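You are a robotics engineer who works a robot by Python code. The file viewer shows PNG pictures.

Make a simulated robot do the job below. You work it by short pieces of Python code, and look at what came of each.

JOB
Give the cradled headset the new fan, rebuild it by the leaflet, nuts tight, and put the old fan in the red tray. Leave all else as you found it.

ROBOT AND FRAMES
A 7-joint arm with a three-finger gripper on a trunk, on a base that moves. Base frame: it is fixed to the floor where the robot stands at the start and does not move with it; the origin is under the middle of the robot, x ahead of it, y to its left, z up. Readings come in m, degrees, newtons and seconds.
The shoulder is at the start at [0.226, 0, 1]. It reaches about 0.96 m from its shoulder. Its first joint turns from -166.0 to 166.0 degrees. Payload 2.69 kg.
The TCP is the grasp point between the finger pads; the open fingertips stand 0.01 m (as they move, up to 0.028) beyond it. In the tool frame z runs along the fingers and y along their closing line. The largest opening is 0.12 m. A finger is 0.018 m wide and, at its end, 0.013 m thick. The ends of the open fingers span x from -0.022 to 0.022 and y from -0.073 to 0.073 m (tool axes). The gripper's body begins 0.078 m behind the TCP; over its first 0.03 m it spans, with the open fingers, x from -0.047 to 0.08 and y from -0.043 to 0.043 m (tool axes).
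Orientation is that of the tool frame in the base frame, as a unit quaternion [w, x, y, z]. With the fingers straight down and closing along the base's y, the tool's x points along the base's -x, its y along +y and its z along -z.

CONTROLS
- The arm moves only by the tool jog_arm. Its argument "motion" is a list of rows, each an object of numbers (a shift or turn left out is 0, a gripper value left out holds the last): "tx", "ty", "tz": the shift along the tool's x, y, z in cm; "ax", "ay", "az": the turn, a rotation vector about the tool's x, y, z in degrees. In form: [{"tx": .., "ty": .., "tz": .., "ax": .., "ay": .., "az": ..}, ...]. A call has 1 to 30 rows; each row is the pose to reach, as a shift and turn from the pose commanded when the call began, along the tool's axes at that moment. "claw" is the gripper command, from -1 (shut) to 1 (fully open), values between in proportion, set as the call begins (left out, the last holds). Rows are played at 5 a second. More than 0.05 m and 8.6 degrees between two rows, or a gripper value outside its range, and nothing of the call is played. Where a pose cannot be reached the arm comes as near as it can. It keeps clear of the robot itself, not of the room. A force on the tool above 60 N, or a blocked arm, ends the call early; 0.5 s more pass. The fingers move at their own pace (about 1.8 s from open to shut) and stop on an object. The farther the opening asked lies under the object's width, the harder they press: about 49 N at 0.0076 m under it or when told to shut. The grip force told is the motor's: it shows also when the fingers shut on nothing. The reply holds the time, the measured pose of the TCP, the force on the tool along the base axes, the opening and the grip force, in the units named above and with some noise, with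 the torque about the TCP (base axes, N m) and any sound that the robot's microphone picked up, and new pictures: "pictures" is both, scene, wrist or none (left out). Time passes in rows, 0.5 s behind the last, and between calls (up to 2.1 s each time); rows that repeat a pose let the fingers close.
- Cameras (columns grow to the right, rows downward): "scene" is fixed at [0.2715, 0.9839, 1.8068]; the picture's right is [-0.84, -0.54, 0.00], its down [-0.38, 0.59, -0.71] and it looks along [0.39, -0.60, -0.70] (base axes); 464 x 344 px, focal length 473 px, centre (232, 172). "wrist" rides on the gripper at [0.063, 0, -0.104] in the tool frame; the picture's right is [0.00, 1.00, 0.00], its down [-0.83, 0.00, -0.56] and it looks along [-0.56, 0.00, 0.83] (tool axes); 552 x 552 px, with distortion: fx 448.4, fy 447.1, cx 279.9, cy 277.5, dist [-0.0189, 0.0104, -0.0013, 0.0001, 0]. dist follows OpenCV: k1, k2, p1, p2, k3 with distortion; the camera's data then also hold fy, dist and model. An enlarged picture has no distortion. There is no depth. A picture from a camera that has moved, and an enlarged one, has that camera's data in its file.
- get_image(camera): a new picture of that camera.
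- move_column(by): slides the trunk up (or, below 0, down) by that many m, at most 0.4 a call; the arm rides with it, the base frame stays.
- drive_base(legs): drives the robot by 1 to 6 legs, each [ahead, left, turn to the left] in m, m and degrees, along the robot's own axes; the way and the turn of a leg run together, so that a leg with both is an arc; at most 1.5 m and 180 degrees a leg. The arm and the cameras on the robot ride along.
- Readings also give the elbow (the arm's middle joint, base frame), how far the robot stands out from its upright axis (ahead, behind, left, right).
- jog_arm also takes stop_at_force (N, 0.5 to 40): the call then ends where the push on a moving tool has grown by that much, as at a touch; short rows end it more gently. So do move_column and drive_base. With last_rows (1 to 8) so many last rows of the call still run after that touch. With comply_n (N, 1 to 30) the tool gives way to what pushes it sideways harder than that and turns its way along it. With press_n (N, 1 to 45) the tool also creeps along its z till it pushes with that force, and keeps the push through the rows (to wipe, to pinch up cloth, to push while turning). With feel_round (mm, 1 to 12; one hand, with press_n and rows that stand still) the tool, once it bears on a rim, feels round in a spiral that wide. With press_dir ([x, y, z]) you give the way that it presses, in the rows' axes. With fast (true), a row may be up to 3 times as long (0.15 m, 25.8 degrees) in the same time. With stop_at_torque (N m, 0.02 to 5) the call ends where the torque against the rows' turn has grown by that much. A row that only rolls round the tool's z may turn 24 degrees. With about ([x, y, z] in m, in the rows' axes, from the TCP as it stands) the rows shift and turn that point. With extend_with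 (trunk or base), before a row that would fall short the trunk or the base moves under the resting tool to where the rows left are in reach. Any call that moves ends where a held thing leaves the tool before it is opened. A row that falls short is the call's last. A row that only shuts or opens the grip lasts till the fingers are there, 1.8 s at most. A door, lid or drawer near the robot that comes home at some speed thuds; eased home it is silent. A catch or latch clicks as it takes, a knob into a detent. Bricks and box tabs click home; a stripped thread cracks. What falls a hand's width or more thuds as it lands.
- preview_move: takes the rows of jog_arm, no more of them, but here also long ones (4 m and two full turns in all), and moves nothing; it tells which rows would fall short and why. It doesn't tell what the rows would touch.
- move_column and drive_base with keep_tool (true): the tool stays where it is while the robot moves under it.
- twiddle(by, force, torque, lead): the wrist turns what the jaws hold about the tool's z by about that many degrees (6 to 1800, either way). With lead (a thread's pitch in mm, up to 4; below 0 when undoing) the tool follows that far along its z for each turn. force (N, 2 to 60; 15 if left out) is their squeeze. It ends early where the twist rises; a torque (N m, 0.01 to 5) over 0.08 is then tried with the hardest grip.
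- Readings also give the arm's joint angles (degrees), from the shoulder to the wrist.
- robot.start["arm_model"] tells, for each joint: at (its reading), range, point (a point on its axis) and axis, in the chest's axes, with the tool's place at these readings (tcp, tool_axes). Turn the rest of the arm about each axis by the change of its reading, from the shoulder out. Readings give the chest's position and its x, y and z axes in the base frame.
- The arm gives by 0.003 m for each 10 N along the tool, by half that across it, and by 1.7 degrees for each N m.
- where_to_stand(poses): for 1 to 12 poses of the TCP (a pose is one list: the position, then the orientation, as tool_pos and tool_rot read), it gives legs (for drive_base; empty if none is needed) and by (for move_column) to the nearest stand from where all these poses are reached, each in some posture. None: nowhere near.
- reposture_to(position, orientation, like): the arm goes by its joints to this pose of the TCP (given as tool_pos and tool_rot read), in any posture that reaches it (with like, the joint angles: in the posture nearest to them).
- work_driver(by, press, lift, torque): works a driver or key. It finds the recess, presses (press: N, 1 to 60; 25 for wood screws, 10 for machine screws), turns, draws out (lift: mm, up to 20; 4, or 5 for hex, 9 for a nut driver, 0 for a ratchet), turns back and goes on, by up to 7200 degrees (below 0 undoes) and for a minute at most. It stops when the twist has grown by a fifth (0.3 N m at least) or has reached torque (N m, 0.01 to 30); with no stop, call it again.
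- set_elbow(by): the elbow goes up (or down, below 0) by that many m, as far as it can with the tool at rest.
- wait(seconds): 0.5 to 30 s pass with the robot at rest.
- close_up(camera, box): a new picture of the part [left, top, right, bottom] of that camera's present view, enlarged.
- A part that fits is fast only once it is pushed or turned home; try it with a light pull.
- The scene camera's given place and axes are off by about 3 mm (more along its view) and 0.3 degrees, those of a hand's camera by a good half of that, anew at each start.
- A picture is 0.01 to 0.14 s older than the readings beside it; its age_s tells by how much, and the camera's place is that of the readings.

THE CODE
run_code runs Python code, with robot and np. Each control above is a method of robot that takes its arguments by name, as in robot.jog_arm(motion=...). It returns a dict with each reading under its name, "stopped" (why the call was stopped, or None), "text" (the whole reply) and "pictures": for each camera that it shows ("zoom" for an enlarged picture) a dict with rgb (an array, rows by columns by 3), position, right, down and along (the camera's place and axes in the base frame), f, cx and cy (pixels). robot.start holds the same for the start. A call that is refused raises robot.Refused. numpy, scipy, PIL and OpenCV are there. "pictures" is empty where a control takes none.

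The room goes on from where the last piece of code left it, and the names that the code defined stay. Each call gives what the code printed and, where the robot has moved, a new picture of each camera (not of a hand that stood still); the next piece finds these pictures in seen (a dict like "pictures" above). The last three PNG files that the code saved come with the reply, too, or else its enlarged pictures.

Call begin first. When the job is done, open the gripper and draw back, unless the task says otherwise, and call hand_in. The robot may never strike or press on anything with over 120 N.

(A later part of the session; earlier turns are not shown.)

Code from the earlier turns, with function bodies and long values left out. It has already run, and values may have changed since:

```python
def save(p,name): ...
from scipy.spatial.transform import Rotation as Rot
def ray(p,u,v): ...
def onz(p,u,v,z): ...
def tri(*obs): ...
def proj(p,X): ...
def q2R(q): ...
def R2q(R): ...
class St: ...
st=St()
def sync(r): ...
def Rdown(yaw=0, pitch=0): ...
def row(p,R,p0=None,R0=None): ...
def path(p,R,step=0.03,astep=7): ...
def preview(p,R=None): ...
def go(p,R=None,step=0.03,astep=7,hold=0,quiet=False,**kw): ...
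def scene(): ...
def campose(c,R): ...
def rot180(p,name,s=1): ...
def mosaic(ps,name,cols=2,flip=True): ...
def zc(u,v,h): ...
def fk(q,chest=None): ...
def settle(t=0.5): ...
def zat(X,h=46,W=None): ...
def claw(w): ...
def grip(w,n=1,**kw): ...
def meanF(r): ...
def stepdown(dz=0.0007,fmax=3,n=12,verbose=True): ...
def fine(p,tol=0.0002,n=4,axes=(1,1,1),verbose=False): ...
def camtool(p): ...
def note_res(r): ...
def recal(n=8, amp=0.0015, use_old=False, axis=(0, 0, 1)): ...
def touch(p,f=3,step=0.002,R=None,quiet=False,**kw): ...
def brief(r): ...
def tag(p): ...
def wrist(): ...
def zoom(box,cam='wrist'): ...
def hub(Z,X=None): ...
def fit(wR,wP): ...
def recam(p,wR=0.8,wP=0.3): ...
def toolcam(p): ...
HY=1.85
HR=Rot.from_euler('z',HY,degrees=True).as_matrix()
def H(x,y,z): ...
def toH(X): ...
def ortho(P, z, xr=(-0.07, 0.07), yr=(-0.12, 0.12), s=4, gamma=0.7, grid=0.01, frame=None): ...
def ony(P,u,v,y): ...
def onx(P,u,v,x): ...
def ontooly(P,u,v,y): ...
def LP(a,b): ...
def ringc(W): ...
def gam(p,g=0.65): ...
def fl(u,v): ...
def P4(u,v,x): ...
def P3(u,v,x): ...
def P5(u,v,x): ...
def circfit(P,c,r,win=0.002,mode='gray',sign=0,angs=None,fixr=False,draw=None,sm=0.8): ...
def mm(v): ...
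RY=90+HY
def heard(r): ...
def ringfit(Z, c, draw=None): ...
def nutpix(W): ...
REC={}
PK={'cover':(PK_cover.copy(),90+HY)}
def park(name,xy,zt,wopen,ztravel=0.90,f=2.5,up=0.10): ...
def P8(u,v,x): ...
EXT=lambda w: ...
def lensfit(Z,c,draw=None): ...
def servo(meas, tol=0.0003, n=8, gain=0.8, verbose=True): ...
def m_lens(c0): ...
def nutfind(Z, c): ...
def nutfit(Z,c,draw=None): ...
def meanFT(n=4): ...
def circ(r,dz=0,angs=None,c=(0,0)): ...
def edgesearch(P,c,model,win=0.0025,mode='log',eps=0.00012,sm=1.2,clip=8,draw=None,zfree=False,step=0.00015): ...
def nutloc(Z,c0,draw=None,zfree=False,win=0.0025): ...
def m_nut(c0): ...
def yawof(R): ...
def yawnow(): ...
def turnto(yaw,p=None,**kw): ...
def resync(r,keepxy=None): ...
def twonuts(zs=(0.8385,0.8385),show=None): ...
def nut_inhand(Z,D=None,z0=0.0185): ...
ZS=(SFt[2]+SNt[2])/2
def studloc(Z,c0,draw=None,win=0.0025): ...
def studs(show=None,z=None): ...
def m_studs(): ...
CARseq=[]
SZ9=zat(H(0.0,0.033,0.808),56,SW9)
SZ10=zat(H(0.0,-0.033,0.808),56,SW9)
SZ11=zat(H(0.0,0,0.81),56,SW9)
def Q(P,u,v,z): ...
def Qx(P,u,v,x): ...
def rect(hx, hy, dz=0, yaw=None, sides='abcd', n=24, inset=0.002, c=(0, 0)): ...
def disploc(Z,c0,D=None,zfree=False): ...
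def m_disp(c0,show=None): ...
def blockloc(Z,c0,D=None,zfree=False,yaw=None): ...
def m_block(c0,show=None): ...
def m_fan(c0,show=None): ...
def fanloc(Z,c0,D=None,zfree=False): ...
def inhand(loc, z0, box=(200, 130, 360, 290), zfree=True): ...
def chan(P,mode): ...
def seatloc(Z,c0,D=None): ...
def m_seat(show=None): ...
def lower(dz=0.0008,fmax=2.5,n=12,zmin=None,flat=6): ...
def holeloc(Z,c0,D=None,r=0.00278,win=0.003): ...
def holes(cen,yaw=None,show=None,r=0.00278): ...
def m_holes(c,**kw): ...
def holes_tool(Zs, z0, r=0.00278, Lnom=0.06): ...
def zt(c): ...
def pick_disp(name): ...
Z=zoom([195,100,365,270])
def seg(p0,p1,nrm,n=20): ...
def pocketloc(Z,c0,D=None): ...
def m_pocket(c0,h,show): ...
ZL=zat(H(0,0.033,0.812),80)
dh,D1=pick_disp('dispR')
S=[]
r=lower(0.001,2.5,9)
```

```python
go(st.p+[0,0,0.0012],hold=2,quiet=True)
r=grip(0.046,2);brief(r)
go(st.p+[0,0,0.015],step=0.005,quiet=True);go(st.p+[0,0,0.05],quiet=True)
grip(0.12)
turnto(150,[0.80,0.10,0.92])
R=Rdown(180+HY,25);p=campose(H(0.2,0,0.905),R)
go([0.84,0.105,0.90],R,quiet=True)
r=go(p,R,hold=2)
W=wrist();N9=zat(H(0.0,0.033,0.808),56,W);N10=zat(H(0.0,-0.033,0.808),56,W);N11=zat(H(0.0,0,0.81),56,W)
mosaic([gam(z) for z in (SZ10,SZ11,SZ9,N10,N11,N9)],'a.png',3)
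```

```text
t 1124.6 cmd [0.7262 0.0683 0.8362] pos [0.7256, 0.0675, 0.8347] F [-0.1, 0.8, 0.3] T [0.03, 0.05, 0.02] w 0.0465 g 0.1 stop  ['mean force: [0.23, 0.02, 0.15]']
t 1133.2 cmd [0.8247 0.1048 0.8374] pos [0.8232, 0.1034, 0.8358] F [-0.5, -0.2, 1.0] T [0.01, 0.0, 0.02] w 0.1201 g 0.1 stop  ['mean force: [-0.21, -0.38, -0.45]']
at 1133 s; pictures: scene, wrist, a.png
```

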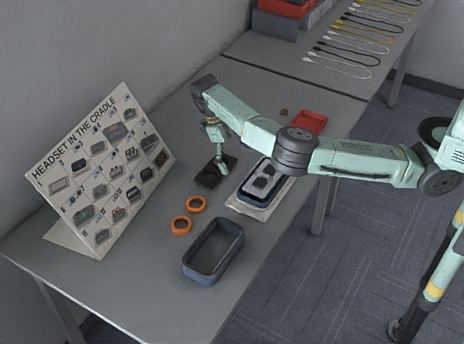

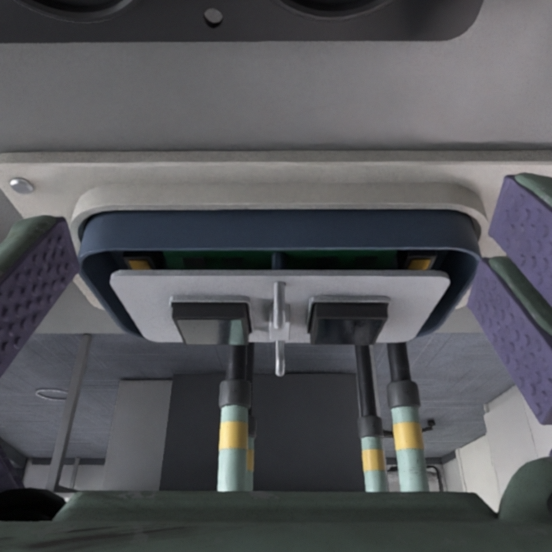

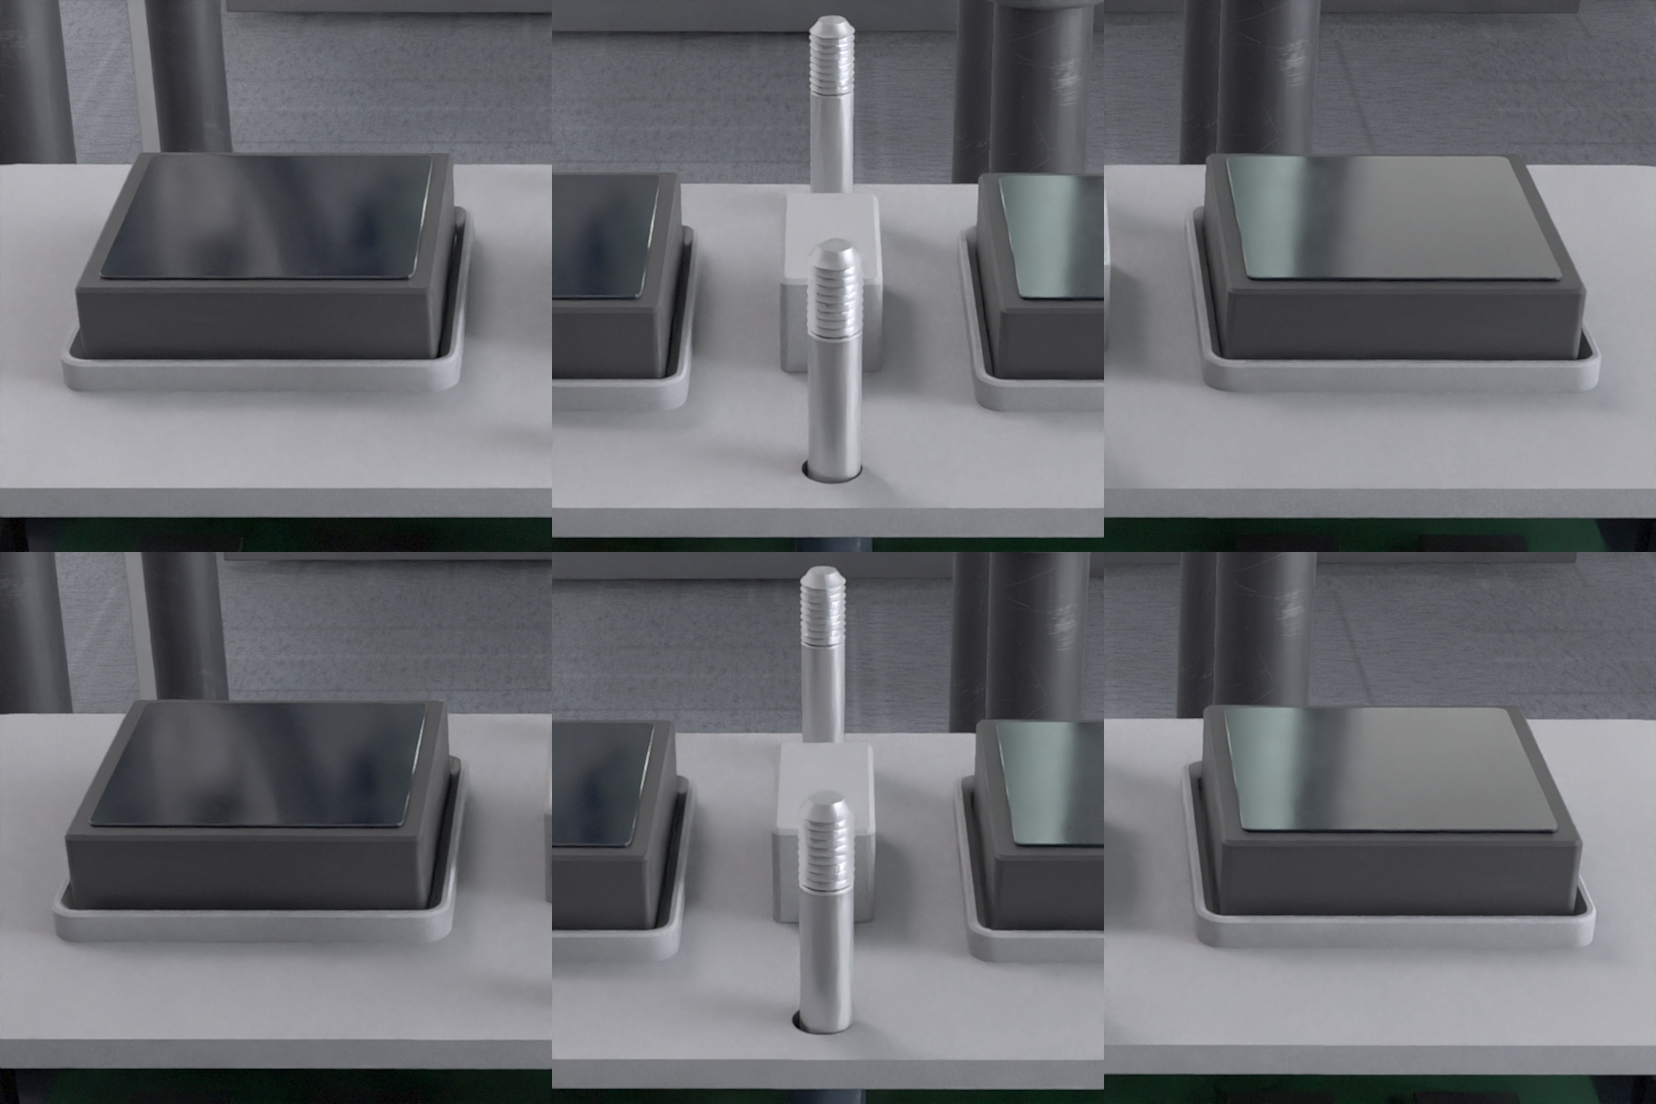

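```python
go([0.83,0.105,0.90],quiet=True)
turnto(RY,H(0,0,0.89));go(H(0,0,0.86),Rdown(RY),quiet=True)
MS=[]
for dz in (0,0.002,-0.002):
    go(H(0,0,0.86+dz),hold=2,quiet=True);mid,a,L,W=studs();MS.append(np.r_[mid,a,L])
MS=np.mean(MS,0);print(mm(toH(MS[:3])),MS[3:])
go(st.p+[0,0,0.03],quiet=True);grip(0.090)
pk,Rk=PK['carrier']
go([pk[0],pk[1],0.89],Rk,quiet=True);go([pk[0],pk[1],0.81],hold=2,quiet=True)
S=[];cC=np.array([pk[0],pk[1],0.7738])
mid,a,L,W=holes(cC,show=S);print(mm(mid-W['pt']),a,mm(L))
t=st.p+(mid-W['pt']);t[2]=0.7893
r=touch(t,2.5,0.0015);assert not r['stopped']
servo(m_holes(cC,show=S),0.0004)
mosaic([gam(s) for s in S[-2:]],'a.png',2,False)
```

```text
stud [ 29.9    0.11 827.23] 0.7
  stud [-30.08   0.13 827.23] 0.71
  stud [ 29.7   -0.02 827.23] 0.71
  stud [-30.19  -0.04 827.23] 0.7
  stud [ 29.81   0.09 827.23] 0.69
  stud [-30.27   0.01 827.23] 0.72
[ -0.19   0.05 827.23] [1.8779 0.06  ]
[  0.83   2.61 -35.97] 1.865246048814771 60.79
t 1148.3 cmd [0.8858 0.1276 0.7893] pos [0.8844, 0.1265, 0.7878] F [0.9, 0.4, -0.7] T [0.0, 0.03, 0.02] w 0.0903 g 0.0 stop  []
  yaw 1.64 L 60.71
  servo [ 0.11 -1.32  0.  ]
  yaw 1.78 L 60.72
  servo [0.35 0.1  0.  ]
at 1149 s; pictures: scene, wrist, a.png
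```

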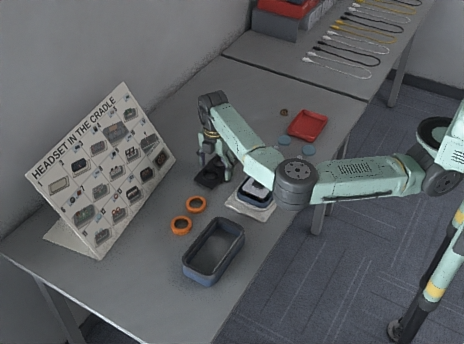

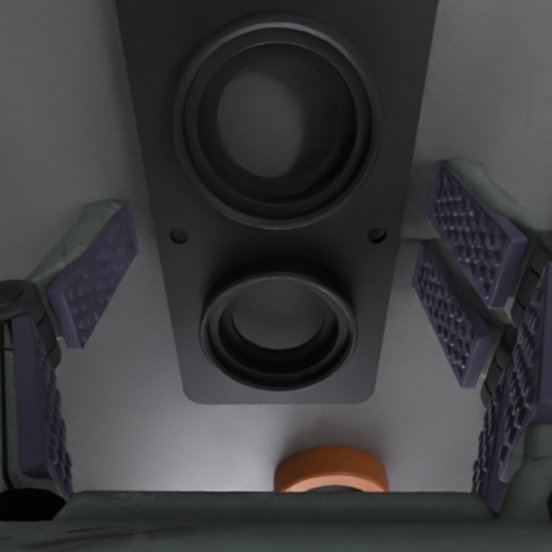

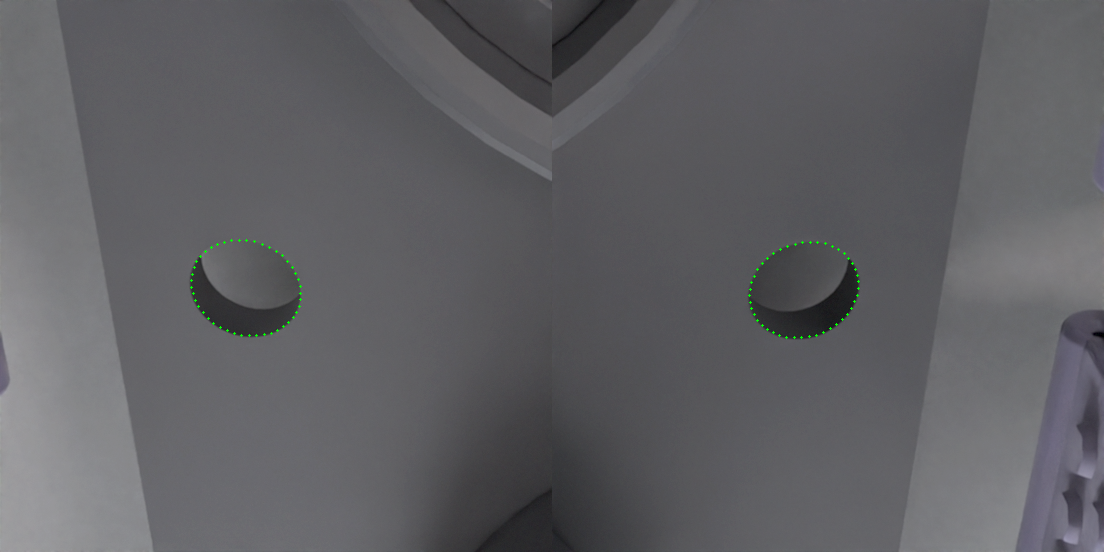

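```python
r=grip(0.080,2);r=grip(0.070,4);brief(r);assert 0.072<r['width']<0.077
go(st.p+[0,0,0.015],step=0.003,quiet=True)
go(st.p+[0,0,0.085],quiet=True)
ref=CARseq[4][2]
print('ref',holes_tool([(ref[0],(0,-0.03)),(ref[1],(0,0.03))],0.0157))
hm,ha=holes_tool([(zt([0,-0.03,0.0150]),(0,-0.03)),(zt([0,0.03,0.0150]),(0,0.03))],0.0150);print('now',mm(hm),ha)
Rc=Rdown(180+MS[3]+ha)
print((Rc@np.array([np.cos(np.radians(ha)),np.sin(np.radians(ha)),0])),np.radians(MS[3]),yawof(Rc))
tgt=MS[:3]-Rc@hm;tgt[2]=ZS+0.003+hm[2]+0.0015
go([tgt[0],tgt[1],0.89],Rc,quiet=True)
go([tgt[0],tgt[1],0.858],hold=1,quiet=True)
r=touch(tgt,2.5,0.0015);print(tgt)
Zn=zt([0,-0.03,0.015]);Zf=zt([0,0.03,0.015])
mosaic([gam(z) for z in CARseq[2][2]+[Zn,Zf]],'a.png',2,False)
```

```text
t 1151.0 cmd [0.886  0.1263 0.7893] pos [0.8863, 0.1252, 0.7879] F [0.0, 0.0, 0.1] T [0.03, 0.01, -0.01] w 0.0739 g 19.3 stop  ['mean force: [0.3, -0.24, 0.13]']
ref (array([-0.0003, -0.0003,  0.0137]), np.float64(-90.1566426927809))
now [ 0.56 -0.23 13.88] -90.28036820451987
[0.9995 0.0328 0.    ] 0.03277508628257662 91.5975059126489
t 1158.3 cmd [0.7254 0.1022 0.8456] pos [0.7244, 0.1011, 0.8458] F [0.2, -0.3, -0.6] T [0.01, -0.01, -0.01] w 0.0739 g 18.9 stop  []
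[0.7254 0.1022 0.8456]
at 1158 s; pictures: scene, wrist, a.png
```

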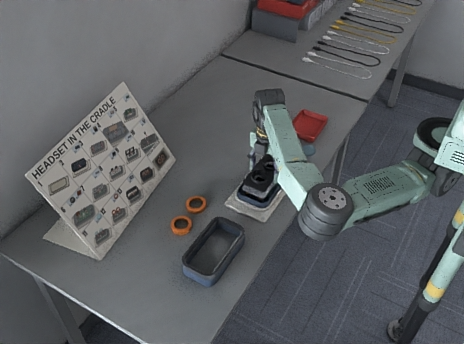

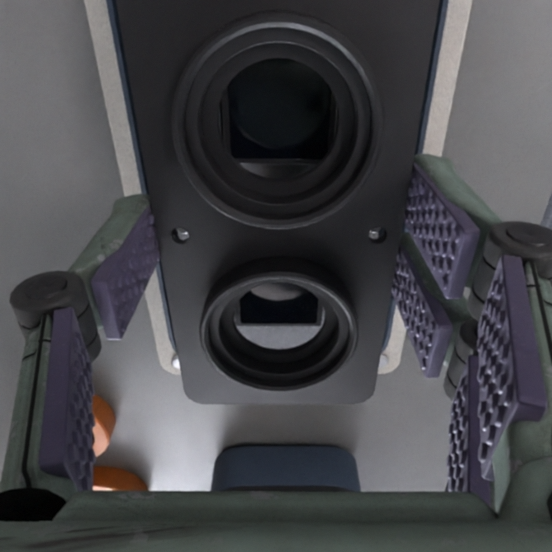

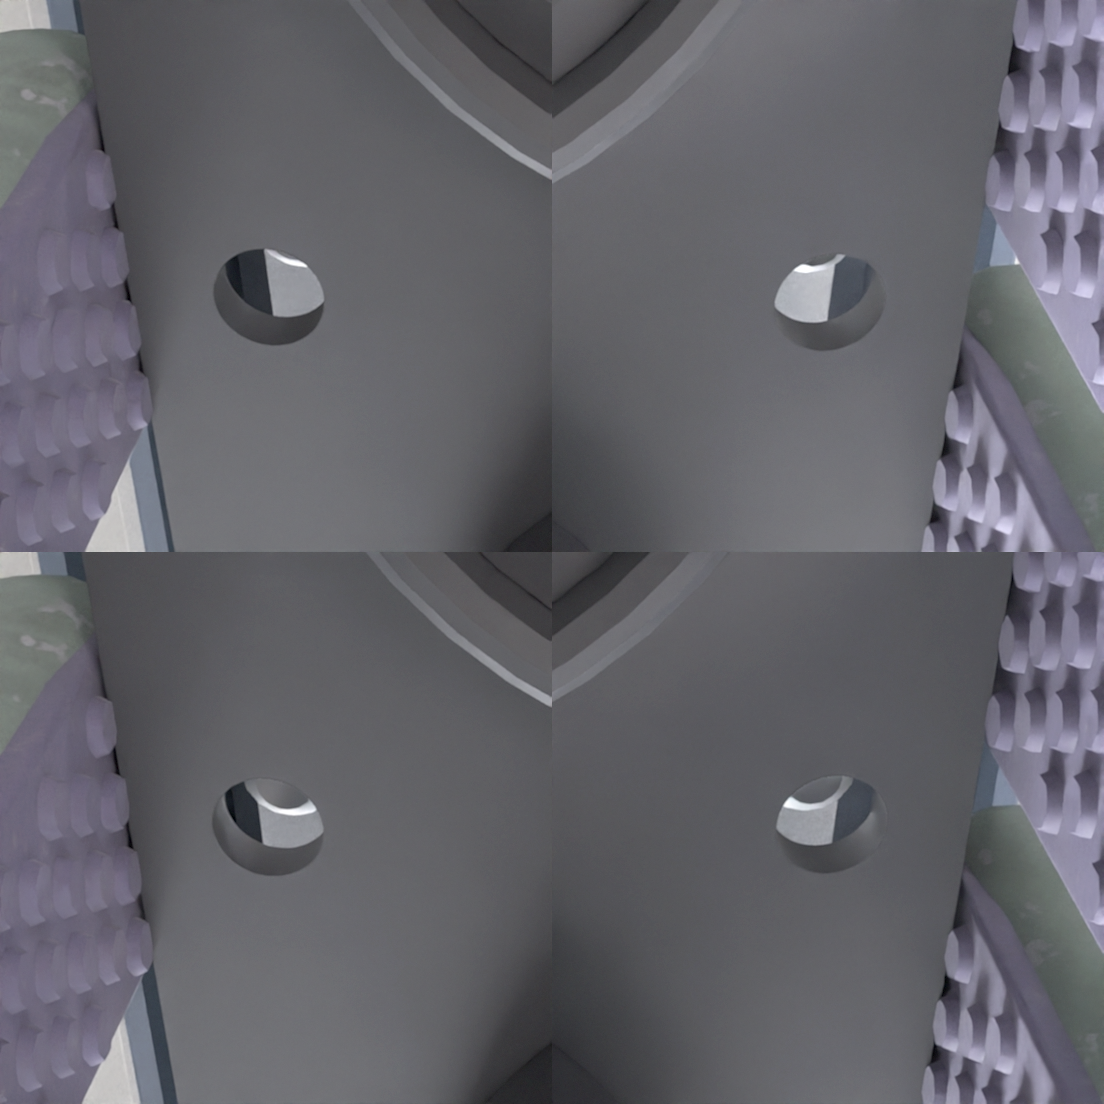

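```python
r=lower(0.001,2.5,6)
Zn=zt([0,-0.03,0.015]);Zf=zt([0,0.03,0.015])
if meanF(r)[2]<2.5: r=lower(0.001,2.5,12)
S=[];mid,a,L,W=studs(S)
mosaic([gam(Zn),gam(Zf)]+REC['car_seated_z']+S,'a.png',2,False)
```

```text
z 0.8446 [0.7256, 0.1008, 0.8439] [ 0.2  -0.12 -0.43] [0.0, -0.01, 0.01] []
  z 0.8436 [0.7261, 0.102, 0.8432] [-0.08  0.13 -0.29] [-0.02, 0.0, -0.01] []
  z 0.8426 [0.7243, 0.1016, 0.8433] [ 0.08  0.19 -0.66] [0.0, 0.0, 0.02] []
  z 0.8416 [0.7261, 0.1023, 0.8404] [-0.36 -0.24 -0.44] [0.01, -0.01, 0.0] []
  z 0.8406 [0.7247, 0.1006, 0.8405] [-0.08  0.01 -0.7 ] [0.02, 0.03, 0.02] []
  z 0.8396 [0.725, 0.1014, 0.8394] [ 0.25  0.59 -0.41] [0.0, 0.01, 0.0] []
  z 0.8386 [0.725, 0.1015, 0.8394] [ 0.09 -0.08 -0.69] [0.0, 0.0, -0.01] []
  z 0.8376 [0.7246, 0.1016, 0.8372] [ 0.09 -0.05 -0.56] [-0.01, 0.0, -0.01] []
  z 0.8366 [0.7251, 0.1025, 0.8359] [-0.22 -0.15 -0.41] [0.0, 0.01, 0.03] []
  z 0.8356 [0.7247, 0.1008, 0.8349] [-0.26 -0.09 -1.12] [-0.01, 0.03, 0.03] []
  z 0.8346 [0.7252, 0.1018, 0.834] [ 0.06 -0.16 -0.23] [-0.01, 0.0, -0.02] []
  z 0.8336 [0.7253, 0.1018, 0.8331] [-0.06  0.07 -0.22] [0.02, 0.0, -0.03] []
  z 0.8326 [0.7254, 0.102, 0.8327] [0.13 0.53 0.64] [0.0, 0.01, 0.01] []
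  z 0.8316 [0.7254, 0.102, 0.8327] [0.26 0.16 2.75] [0.01, -0.01, 0.0] []
  stud [ 29.51  -1.   827.23] 0.82
  stud [-29.83  -0.9  827.23] 0.85
at 1171 s; pictures: scene, wrist, a.png
```

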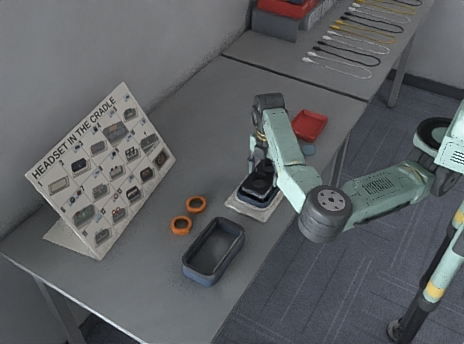

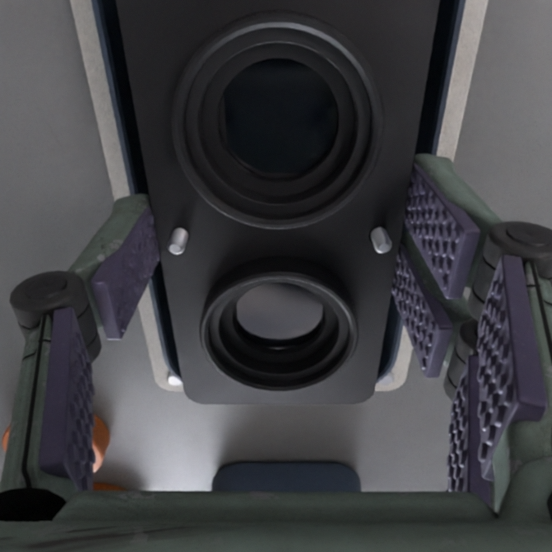

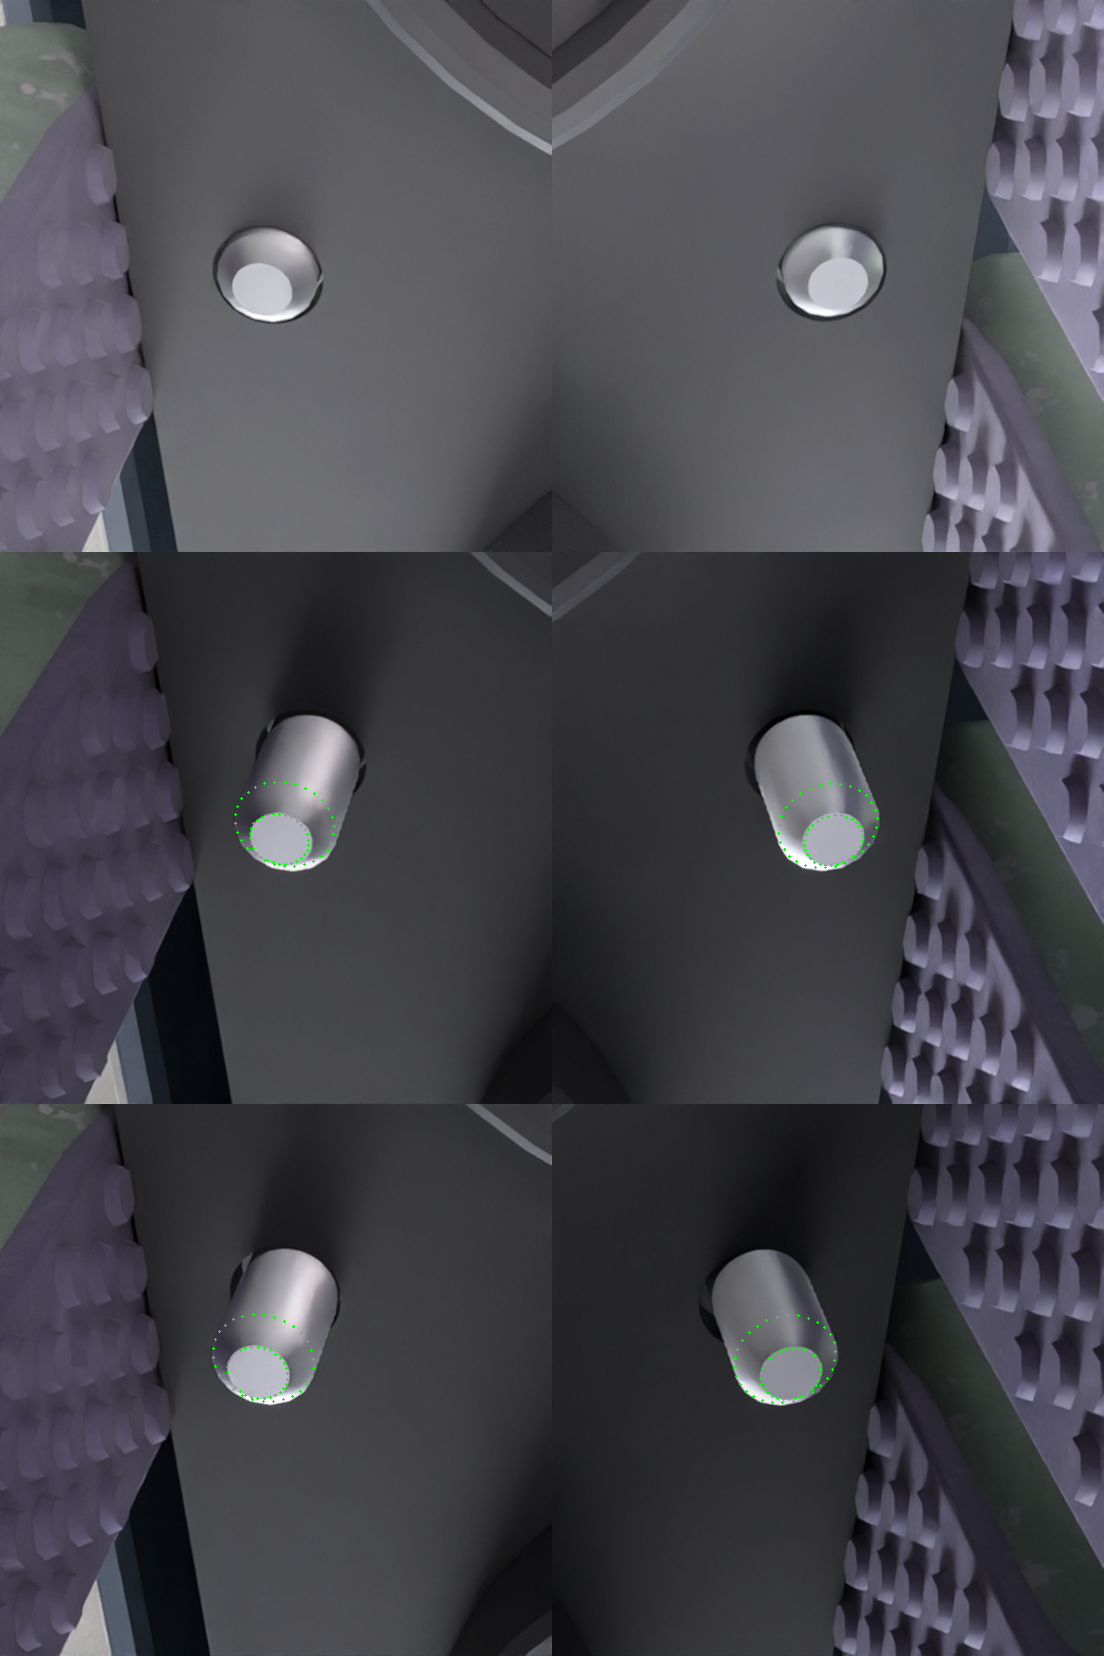

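```python
go(st.p+[0,0,0.001],hold=2,quiet=True)
r=grip(0.090,2);brief(r)
go(st.p+[0,0,0.02],step=0.005,quiet=True);go(st.p+[0,0,0.04],quiet=True)
grip(0.028)
def pick_nut(name):
    pk,Rk=PK[name]
    go([pk[0],pk[1],0.89],Rdown(RY),quiet=True);go([pk[0],pk[1],0.816],hold=2,quiet=True)
    c0=np.array([pk[0],pk[1],0.7807])
    d=m_nut(c0)();print(mm(d));t=st.p+d;t[2]=0.7992
    r=touch(t,2.0,0.0015,quiet=True);assert not r['stopped']
    servo(m_nut(c0),0.0003)
    Z=zat(c0,46);c,q=nutloc(Z,c0,None,True);print('free z',mm(c-Z['pt']),q)
    r=grip(0.020,2);r=grip(0.010,4);brief(r);assert 0.013<r['width']<0.017
    go(st.p+[0,0,0.015],step=0.005,quiet=True);go(st.p+[0,0,0.08],quiet=True)
    Z=zoom([220,150,340,270]);D=Z['rgb'].copy();c,q=nut_inhand(Z,D);print('in hand (tool)',mm(c),q)
    return c,dict(rgb=D)
nh,D1=pick_nut('nutF')
mosaic([D1,REC['nutF_hand']],'a.png',2,False)
```

```text
t 1172.6 cmd [0.7254 0.1022 0.8326] pos [0.7254, 0.102, 0.8327] F [-0.4, 0.1, -0.2] T [0.0, 0.0, 0.0] w 0.0904 g 0.2 stop  ['mean force: [-0.16, 0.13, 0.13]']
[1.12 0.48 0.  ]
  servo [-1.01  0.13  0.  ]
  servo [-0.95  0.06  0.  ]
  servo [ 0.42 -0.15  0.  ]
  servo [ 0.38 -0.14  0.  ]
  servo [ 0.4  -0.11  0.  ]
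  servo [-0.07  0.61  0.  ]
  servo [-0.47 -0.83  0.  ]
  servo [ 0.41 -0.16  0.  ]
free z [ -0.13   0.06 -17.56] 0.8208585977554321
t 1189.2 cmd [ 0.7754 -0.06    0.7992] pos [0.7741, -0.0609, 0.7993] F [0.1, -0.8, -1.0] T [-0.01, 0.0, 0.04] w 0.0149 g 23.3 stop  ['mean force: [0.19, 0.05, 0.01]']
in hand (tool) [-0.22  0.3  17.74] 0.8383079171180725
at 1191 s; pictures: scene, wrist, a.png
```

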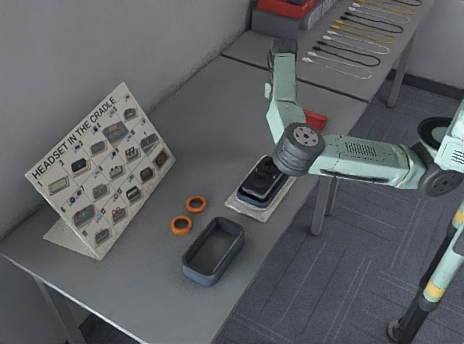

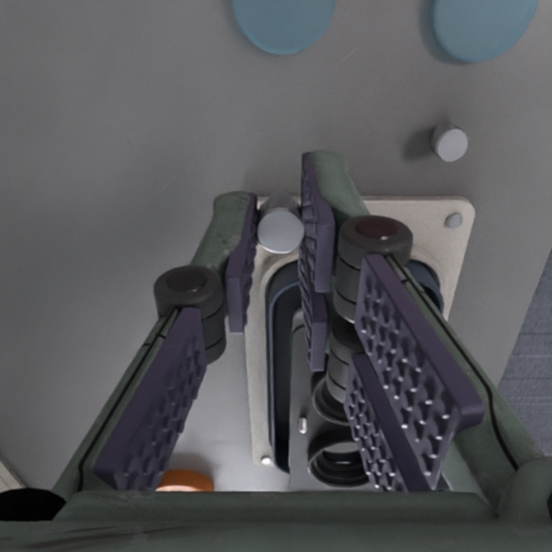

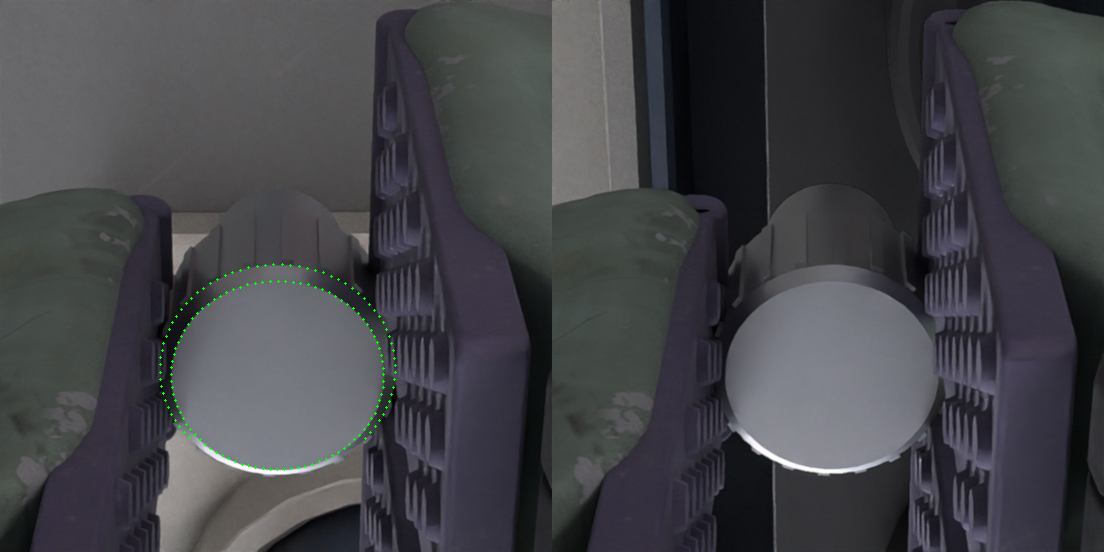

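```python
def nut_onto(s,nh):
    c0=H(s*0.030-0.0002,0,ZS)
    go([c0[0],c0[1],0.895],quiet=True);go([c0[0],c0[1],0.890],hold=2,quiet=True)
    S=[];ds=[]
    for yaw in (RY,RY+90,RY+180):
        turnto(yaw,hold=2)
        Z=zat(c0,46);D=Z['rgb'].copy();c,q=studloc(Z,c0,D,win=0.002);S.append(dict(rgb=D));ds.append(c-Z['pt']);print(' stud',mm(HR.T@ds[-1]),round(q,2))
    return np.mean(ds,0),S
d,S=nut_onto(1,nh)
mosaic(S,'a.png',3,False)
```

```text
stud [ -0.24  -1.14 -62.79] 0.78
 stud [  0.37   0.45 -63.18] 0.82
 stud [ -0.37   0.59 -62.6 ] 0.84
at 1201 s; pictures: scene, wrist, a.png
```

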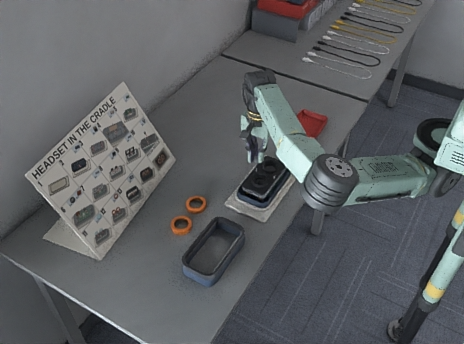

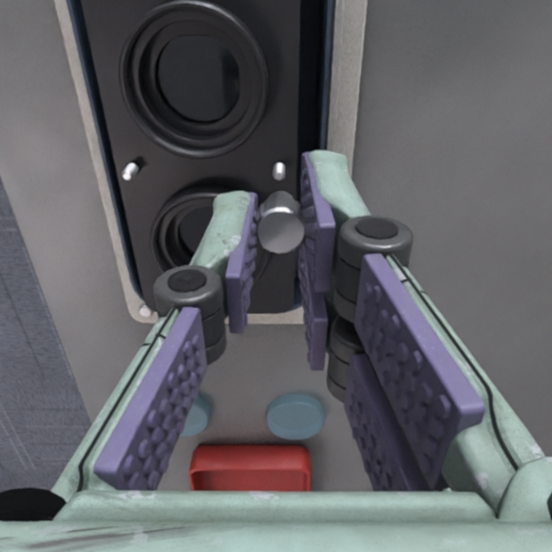

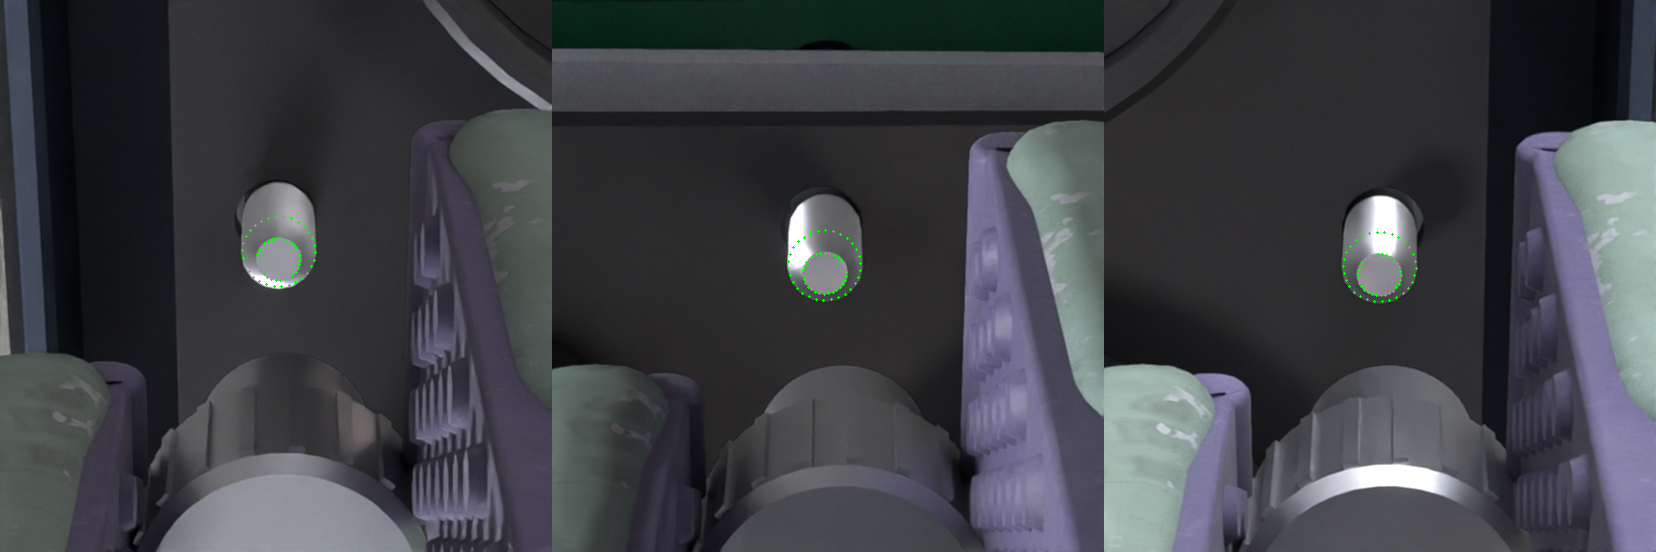

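```python
t=st.p+d-st.R@np.array([nh[0],nh[1],0])*0.5;t[2]=0.8685
r=touch(t,2.0,0.0015);assert not r['stopped']
r=lower(0.001,2.0,12)
Z=zoom([220,150,340,270]);mosaic([Z,REC['nutN_off']],'a.png',2,False)
```

```text
t 1204.9 cmd [0.7554 0.1026 0.8685] pos [0.7544, 0.1018, 0.866] F [0.3, 0.4, 0.0] T [-0.01, 0.0, 0.01] w 0.0146 g 23.2 stop  []
  z 0.8675 [0.7537, 0.1028, 0.8666] [ 0.17  0.03 -0.02] [-0.01, -0.01, 0.0] []
  z 0.8665 [0.7537, 0.1028, 0.8667] [-0.02 -0.01 -0.09] [-0.02, 0.01, 0.03] []
  z 0.8655 [0.7551, 0.1013, 0.8656] [0.3  0.22 0.12] [-0.02, -0.01, 0.01] []
  z 0.8645 [0.7543, 0.1018, 0.8638] [0.26 0.36 0.25] [-0.01, 0.03, -0.02] []
  z 0.8635 [0.7553, 0.1019, 0.8628] [-0.2   0.38  0.39] [0.02, 0.02, -0.01] []
  z 0.8625 [0.7546, 0.1023, 0.8619] [ 0.13 -0.16 -0.22] [-0.02, -0.01, 0.03] []
  z 0.8615 [0.7551, 0.1027, 0.86] [ 0.07  0.32 -1.82] [0.0, 0.02, 0.0] []
  z 0.8605 [0.7552, 0.1027, 0.8598] [ 0.44 -0.37 -0.17] [0.0, 0.02, 0.01] []
  z 0.8595 [0.7552, 0.1027, 0.8598] [-0.07  0.46  2.51] [0.0, 0.06, -0.04] []
at 1213 s; pictures: scene, wrist, a.png
```

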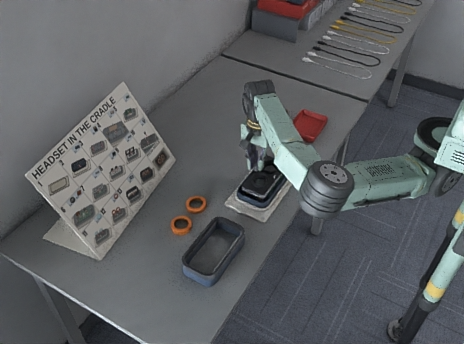

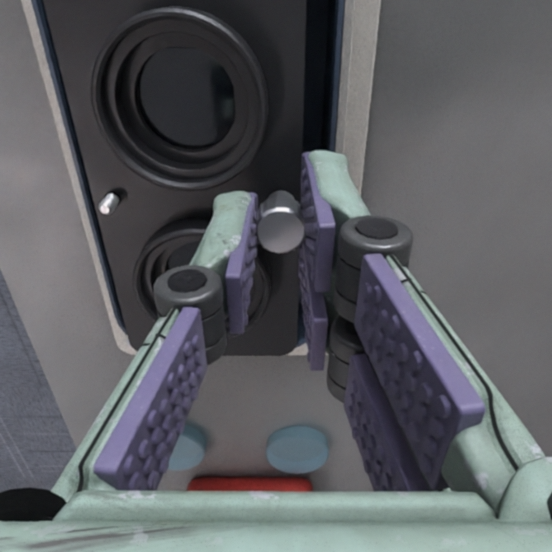

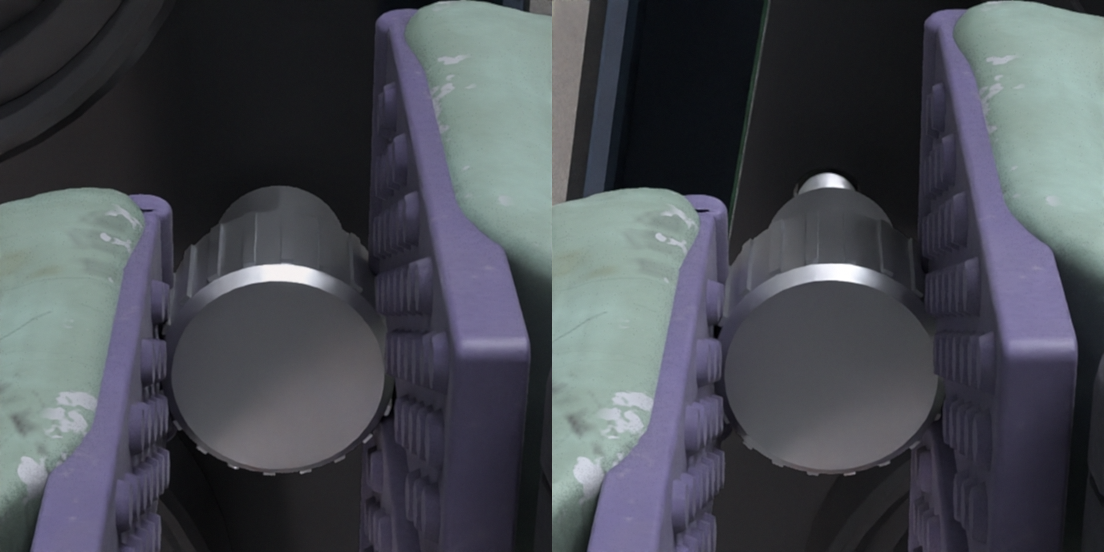

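```python
p_before=st.p.copy()
r=robot.twiddle(by=1800,force=15,torque=0.08,lead=0.8);brief(r);sync(r);print(yawnow(),mm(st.p-p_before),r['tool_rot'])
Z=zoom([220,150,340,270]);save(Z,'a.png')
```

```text
t 1279.9 cmd [0.7554 0.1026 0.8595] pos [0.7555, 0.1022, 0.8567] F [0.0, -0.5, -0.4] T [-0.01, 0.0, -0.03] w 0.0219 g 0.2 stop  ['mean force: [-0.13, -0.01, -0.03]', 'fingers rolled: 1370.0', 'strokes: 8']
-18.416010526363323 [ 0.15 -0.43 -2.8 ] [-0.002, 0.16, 0.987, 0.0]
at 1280 s; pictures: scene, wrist, a.png
```

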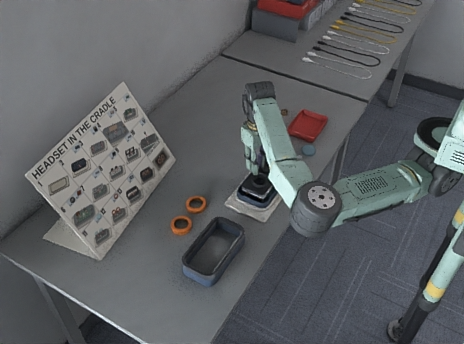

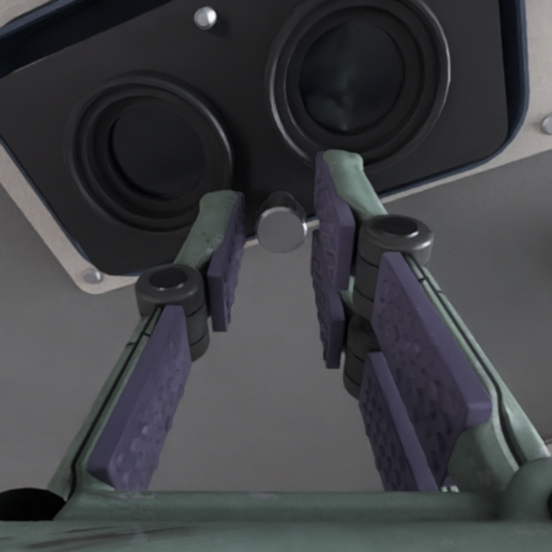

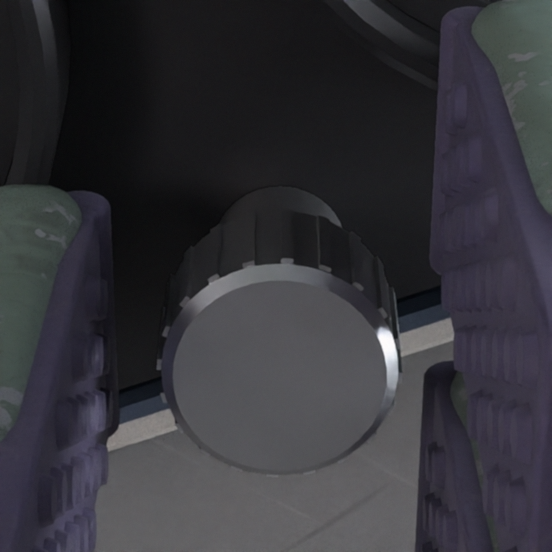

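```python
r=robot.twiddle(by=540,force=15,torque=0.08,lead=0.8);brief(r);sync(r);print(yawnow(),mm(st.p-p_before),r['tool_rot'])
Z=zoom([220,150,340,270]);save(Z,'a.png')
```

```text
t 1303.4 cmd [0.7555 0.1022 0.8567] pos [0.756, 0.102, 0.8572] F [0.9, 0.3, 0.3] T [0.02, -0.03, -0.02] w 0.0219 g 0.3 stop the twist at the wrist rose to the torque asked for ['mean force: [0.2, 0.12, 0.05]', 'fingers rolled: 125.0', 'strokes: 3', 'stopped: the twist at the wrist rose to the torque asked for']
90.48577992539148 [ 0.65 -0.63 -2.3 ] [0.001, 0.71, -0.704, -0.003]
at 1303 s; pictures: scene, wrist, a.png
```

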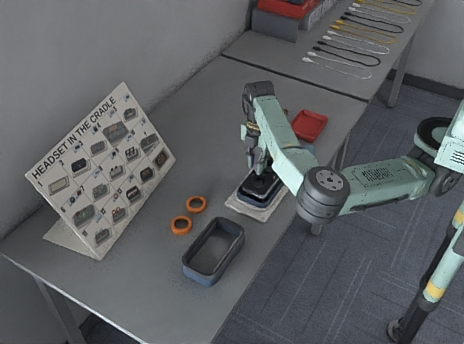

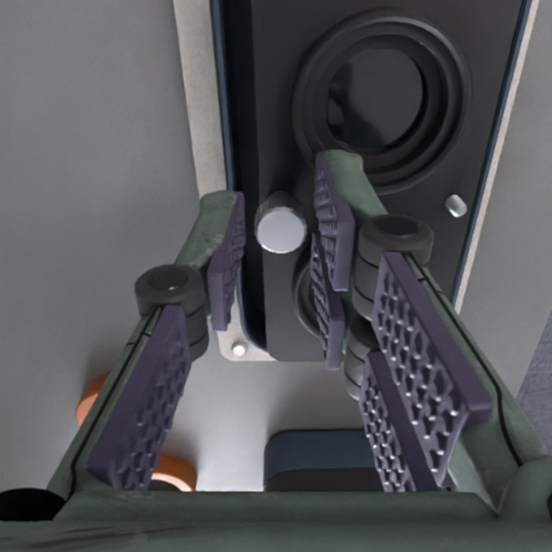

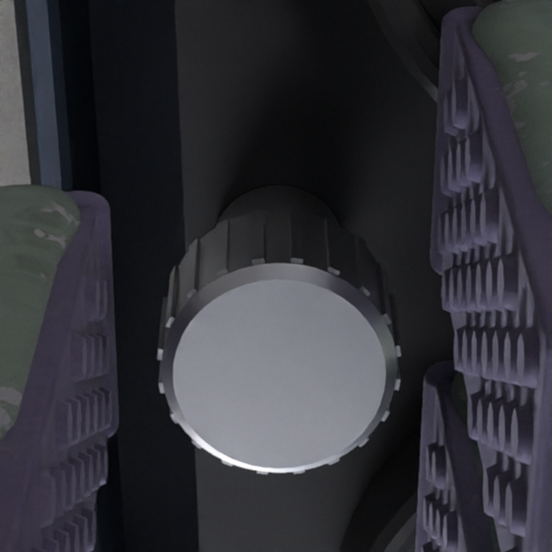

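```python
def snug(tmax=0.2,step=1.5,n=20):
    r=grip(0.016,2) if False else None
    r=grip(0.006,4);brief(r);print(meanFT(3))
    Za=zoom([220,150,340,270]);a=0
    for i in range(n):
        Rn=st.R@Rot.from_euler('z',step,degrees=True).as_matrix();a+=step
        r=go(st.p,Rn,hold=1,quiet=True);F,T=meanFT(3);print(a,F,T,r['width'],heard(r))
        if T[2]>tmax or heard(r): break
    Zb=zoom([220,150,340,270])
    return Za,Zb
Za,Zb=snug(0.2)
mosaic([Za,Zb],'a.png',2,False)
```

```text
t 1305.0 cmd [0.756  0.102  0.8572] pos [0.756, 0.102, 0.8572] F [0.7, 0.3, 0.7] T [-0.03, 0.0, 0.0] w 0.0145 g 34.1 stop  ['mean force: [-0.27, 0.05, -0.09]']
(array([-0.13, -0.06,  0.07]), array([ 0.003, -0.037,  0.013]))
1.5 [ 0.18  0.51 -0.06] [ 0.02  -0.013  0.027] 0.0145 []
3.0 [ 0.04 -0.03  0.13] [0.02  0.    0.067] 0.0145 []
4.5 [-0.1  -0.17  0.07] [-0.01  -0.02   0.033] 0.0145 []
6.0 [-0.2  -0.37  0.26] [-0.017 -0.007  0.04 ] 0.0145 []
7.5 [ 0.05 -0.12 -0.17] [ 0.    -0.007  0.05 ] 0.0145 []
9.0 [-0.09 -0.05 -0.05] [ 0.01  -0.007  0.047] 0.0145 []
10.5 [-0.08  0.03 -0.18] [-0.007  0.     0.06 ] 0.0145 []
12.0 [-0.08 -0.06 -0.11] [ 0.007 -0.007  0.047] 0.0145 []
13.5 [-0.03 -0.12  0.27] [0.01  0.013 0.053] 0.0145 []
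15.0 [-0.2  -0.08 -0.01] [-0.007 -0.02   0.047] 0.0145 []
16.5 [ 0.04 -0.11 -0.08] [0.003 0.003 0.03 ] 0.0145 []
18.0 [ 0.1  -0.13 -0.16] [ 0.007 -0.01   0.03 ] 0.0145 []
19.5 [-0.14 -0.26  0.11] [ 0.007 -0.013  0.04 ] 0.0145 []
21.0 [-0.07  0.03 -0.23] [-0.013  0.01   0.037] 0.0145 []
22.5 [ 0.13 -0.27 -0.09] [-0.017 -0.023  0.053] 0.0145 []
24.0 [-0.06 -0.14  0.23] [0.003 0.017 0.043] 0.0145 []
25.5 [0.22 0.01 0.16] [0.003 0.    0.01 ] 0.0145 []
27.0 [ 0.16 -0.04 -0.08] [-0.01  -0.01   0.033] 0.0145 []
28.5 [-0.07 -0.12  0.18] [-0.003 -0.013  0.03 ] 0.0145 []
30.0 [ 0.08  0.04 -0.06] [ 0.017 -0.007  0.063] 0.0145 []
at 1347 s; pictures: scene, wrist, a.png
```

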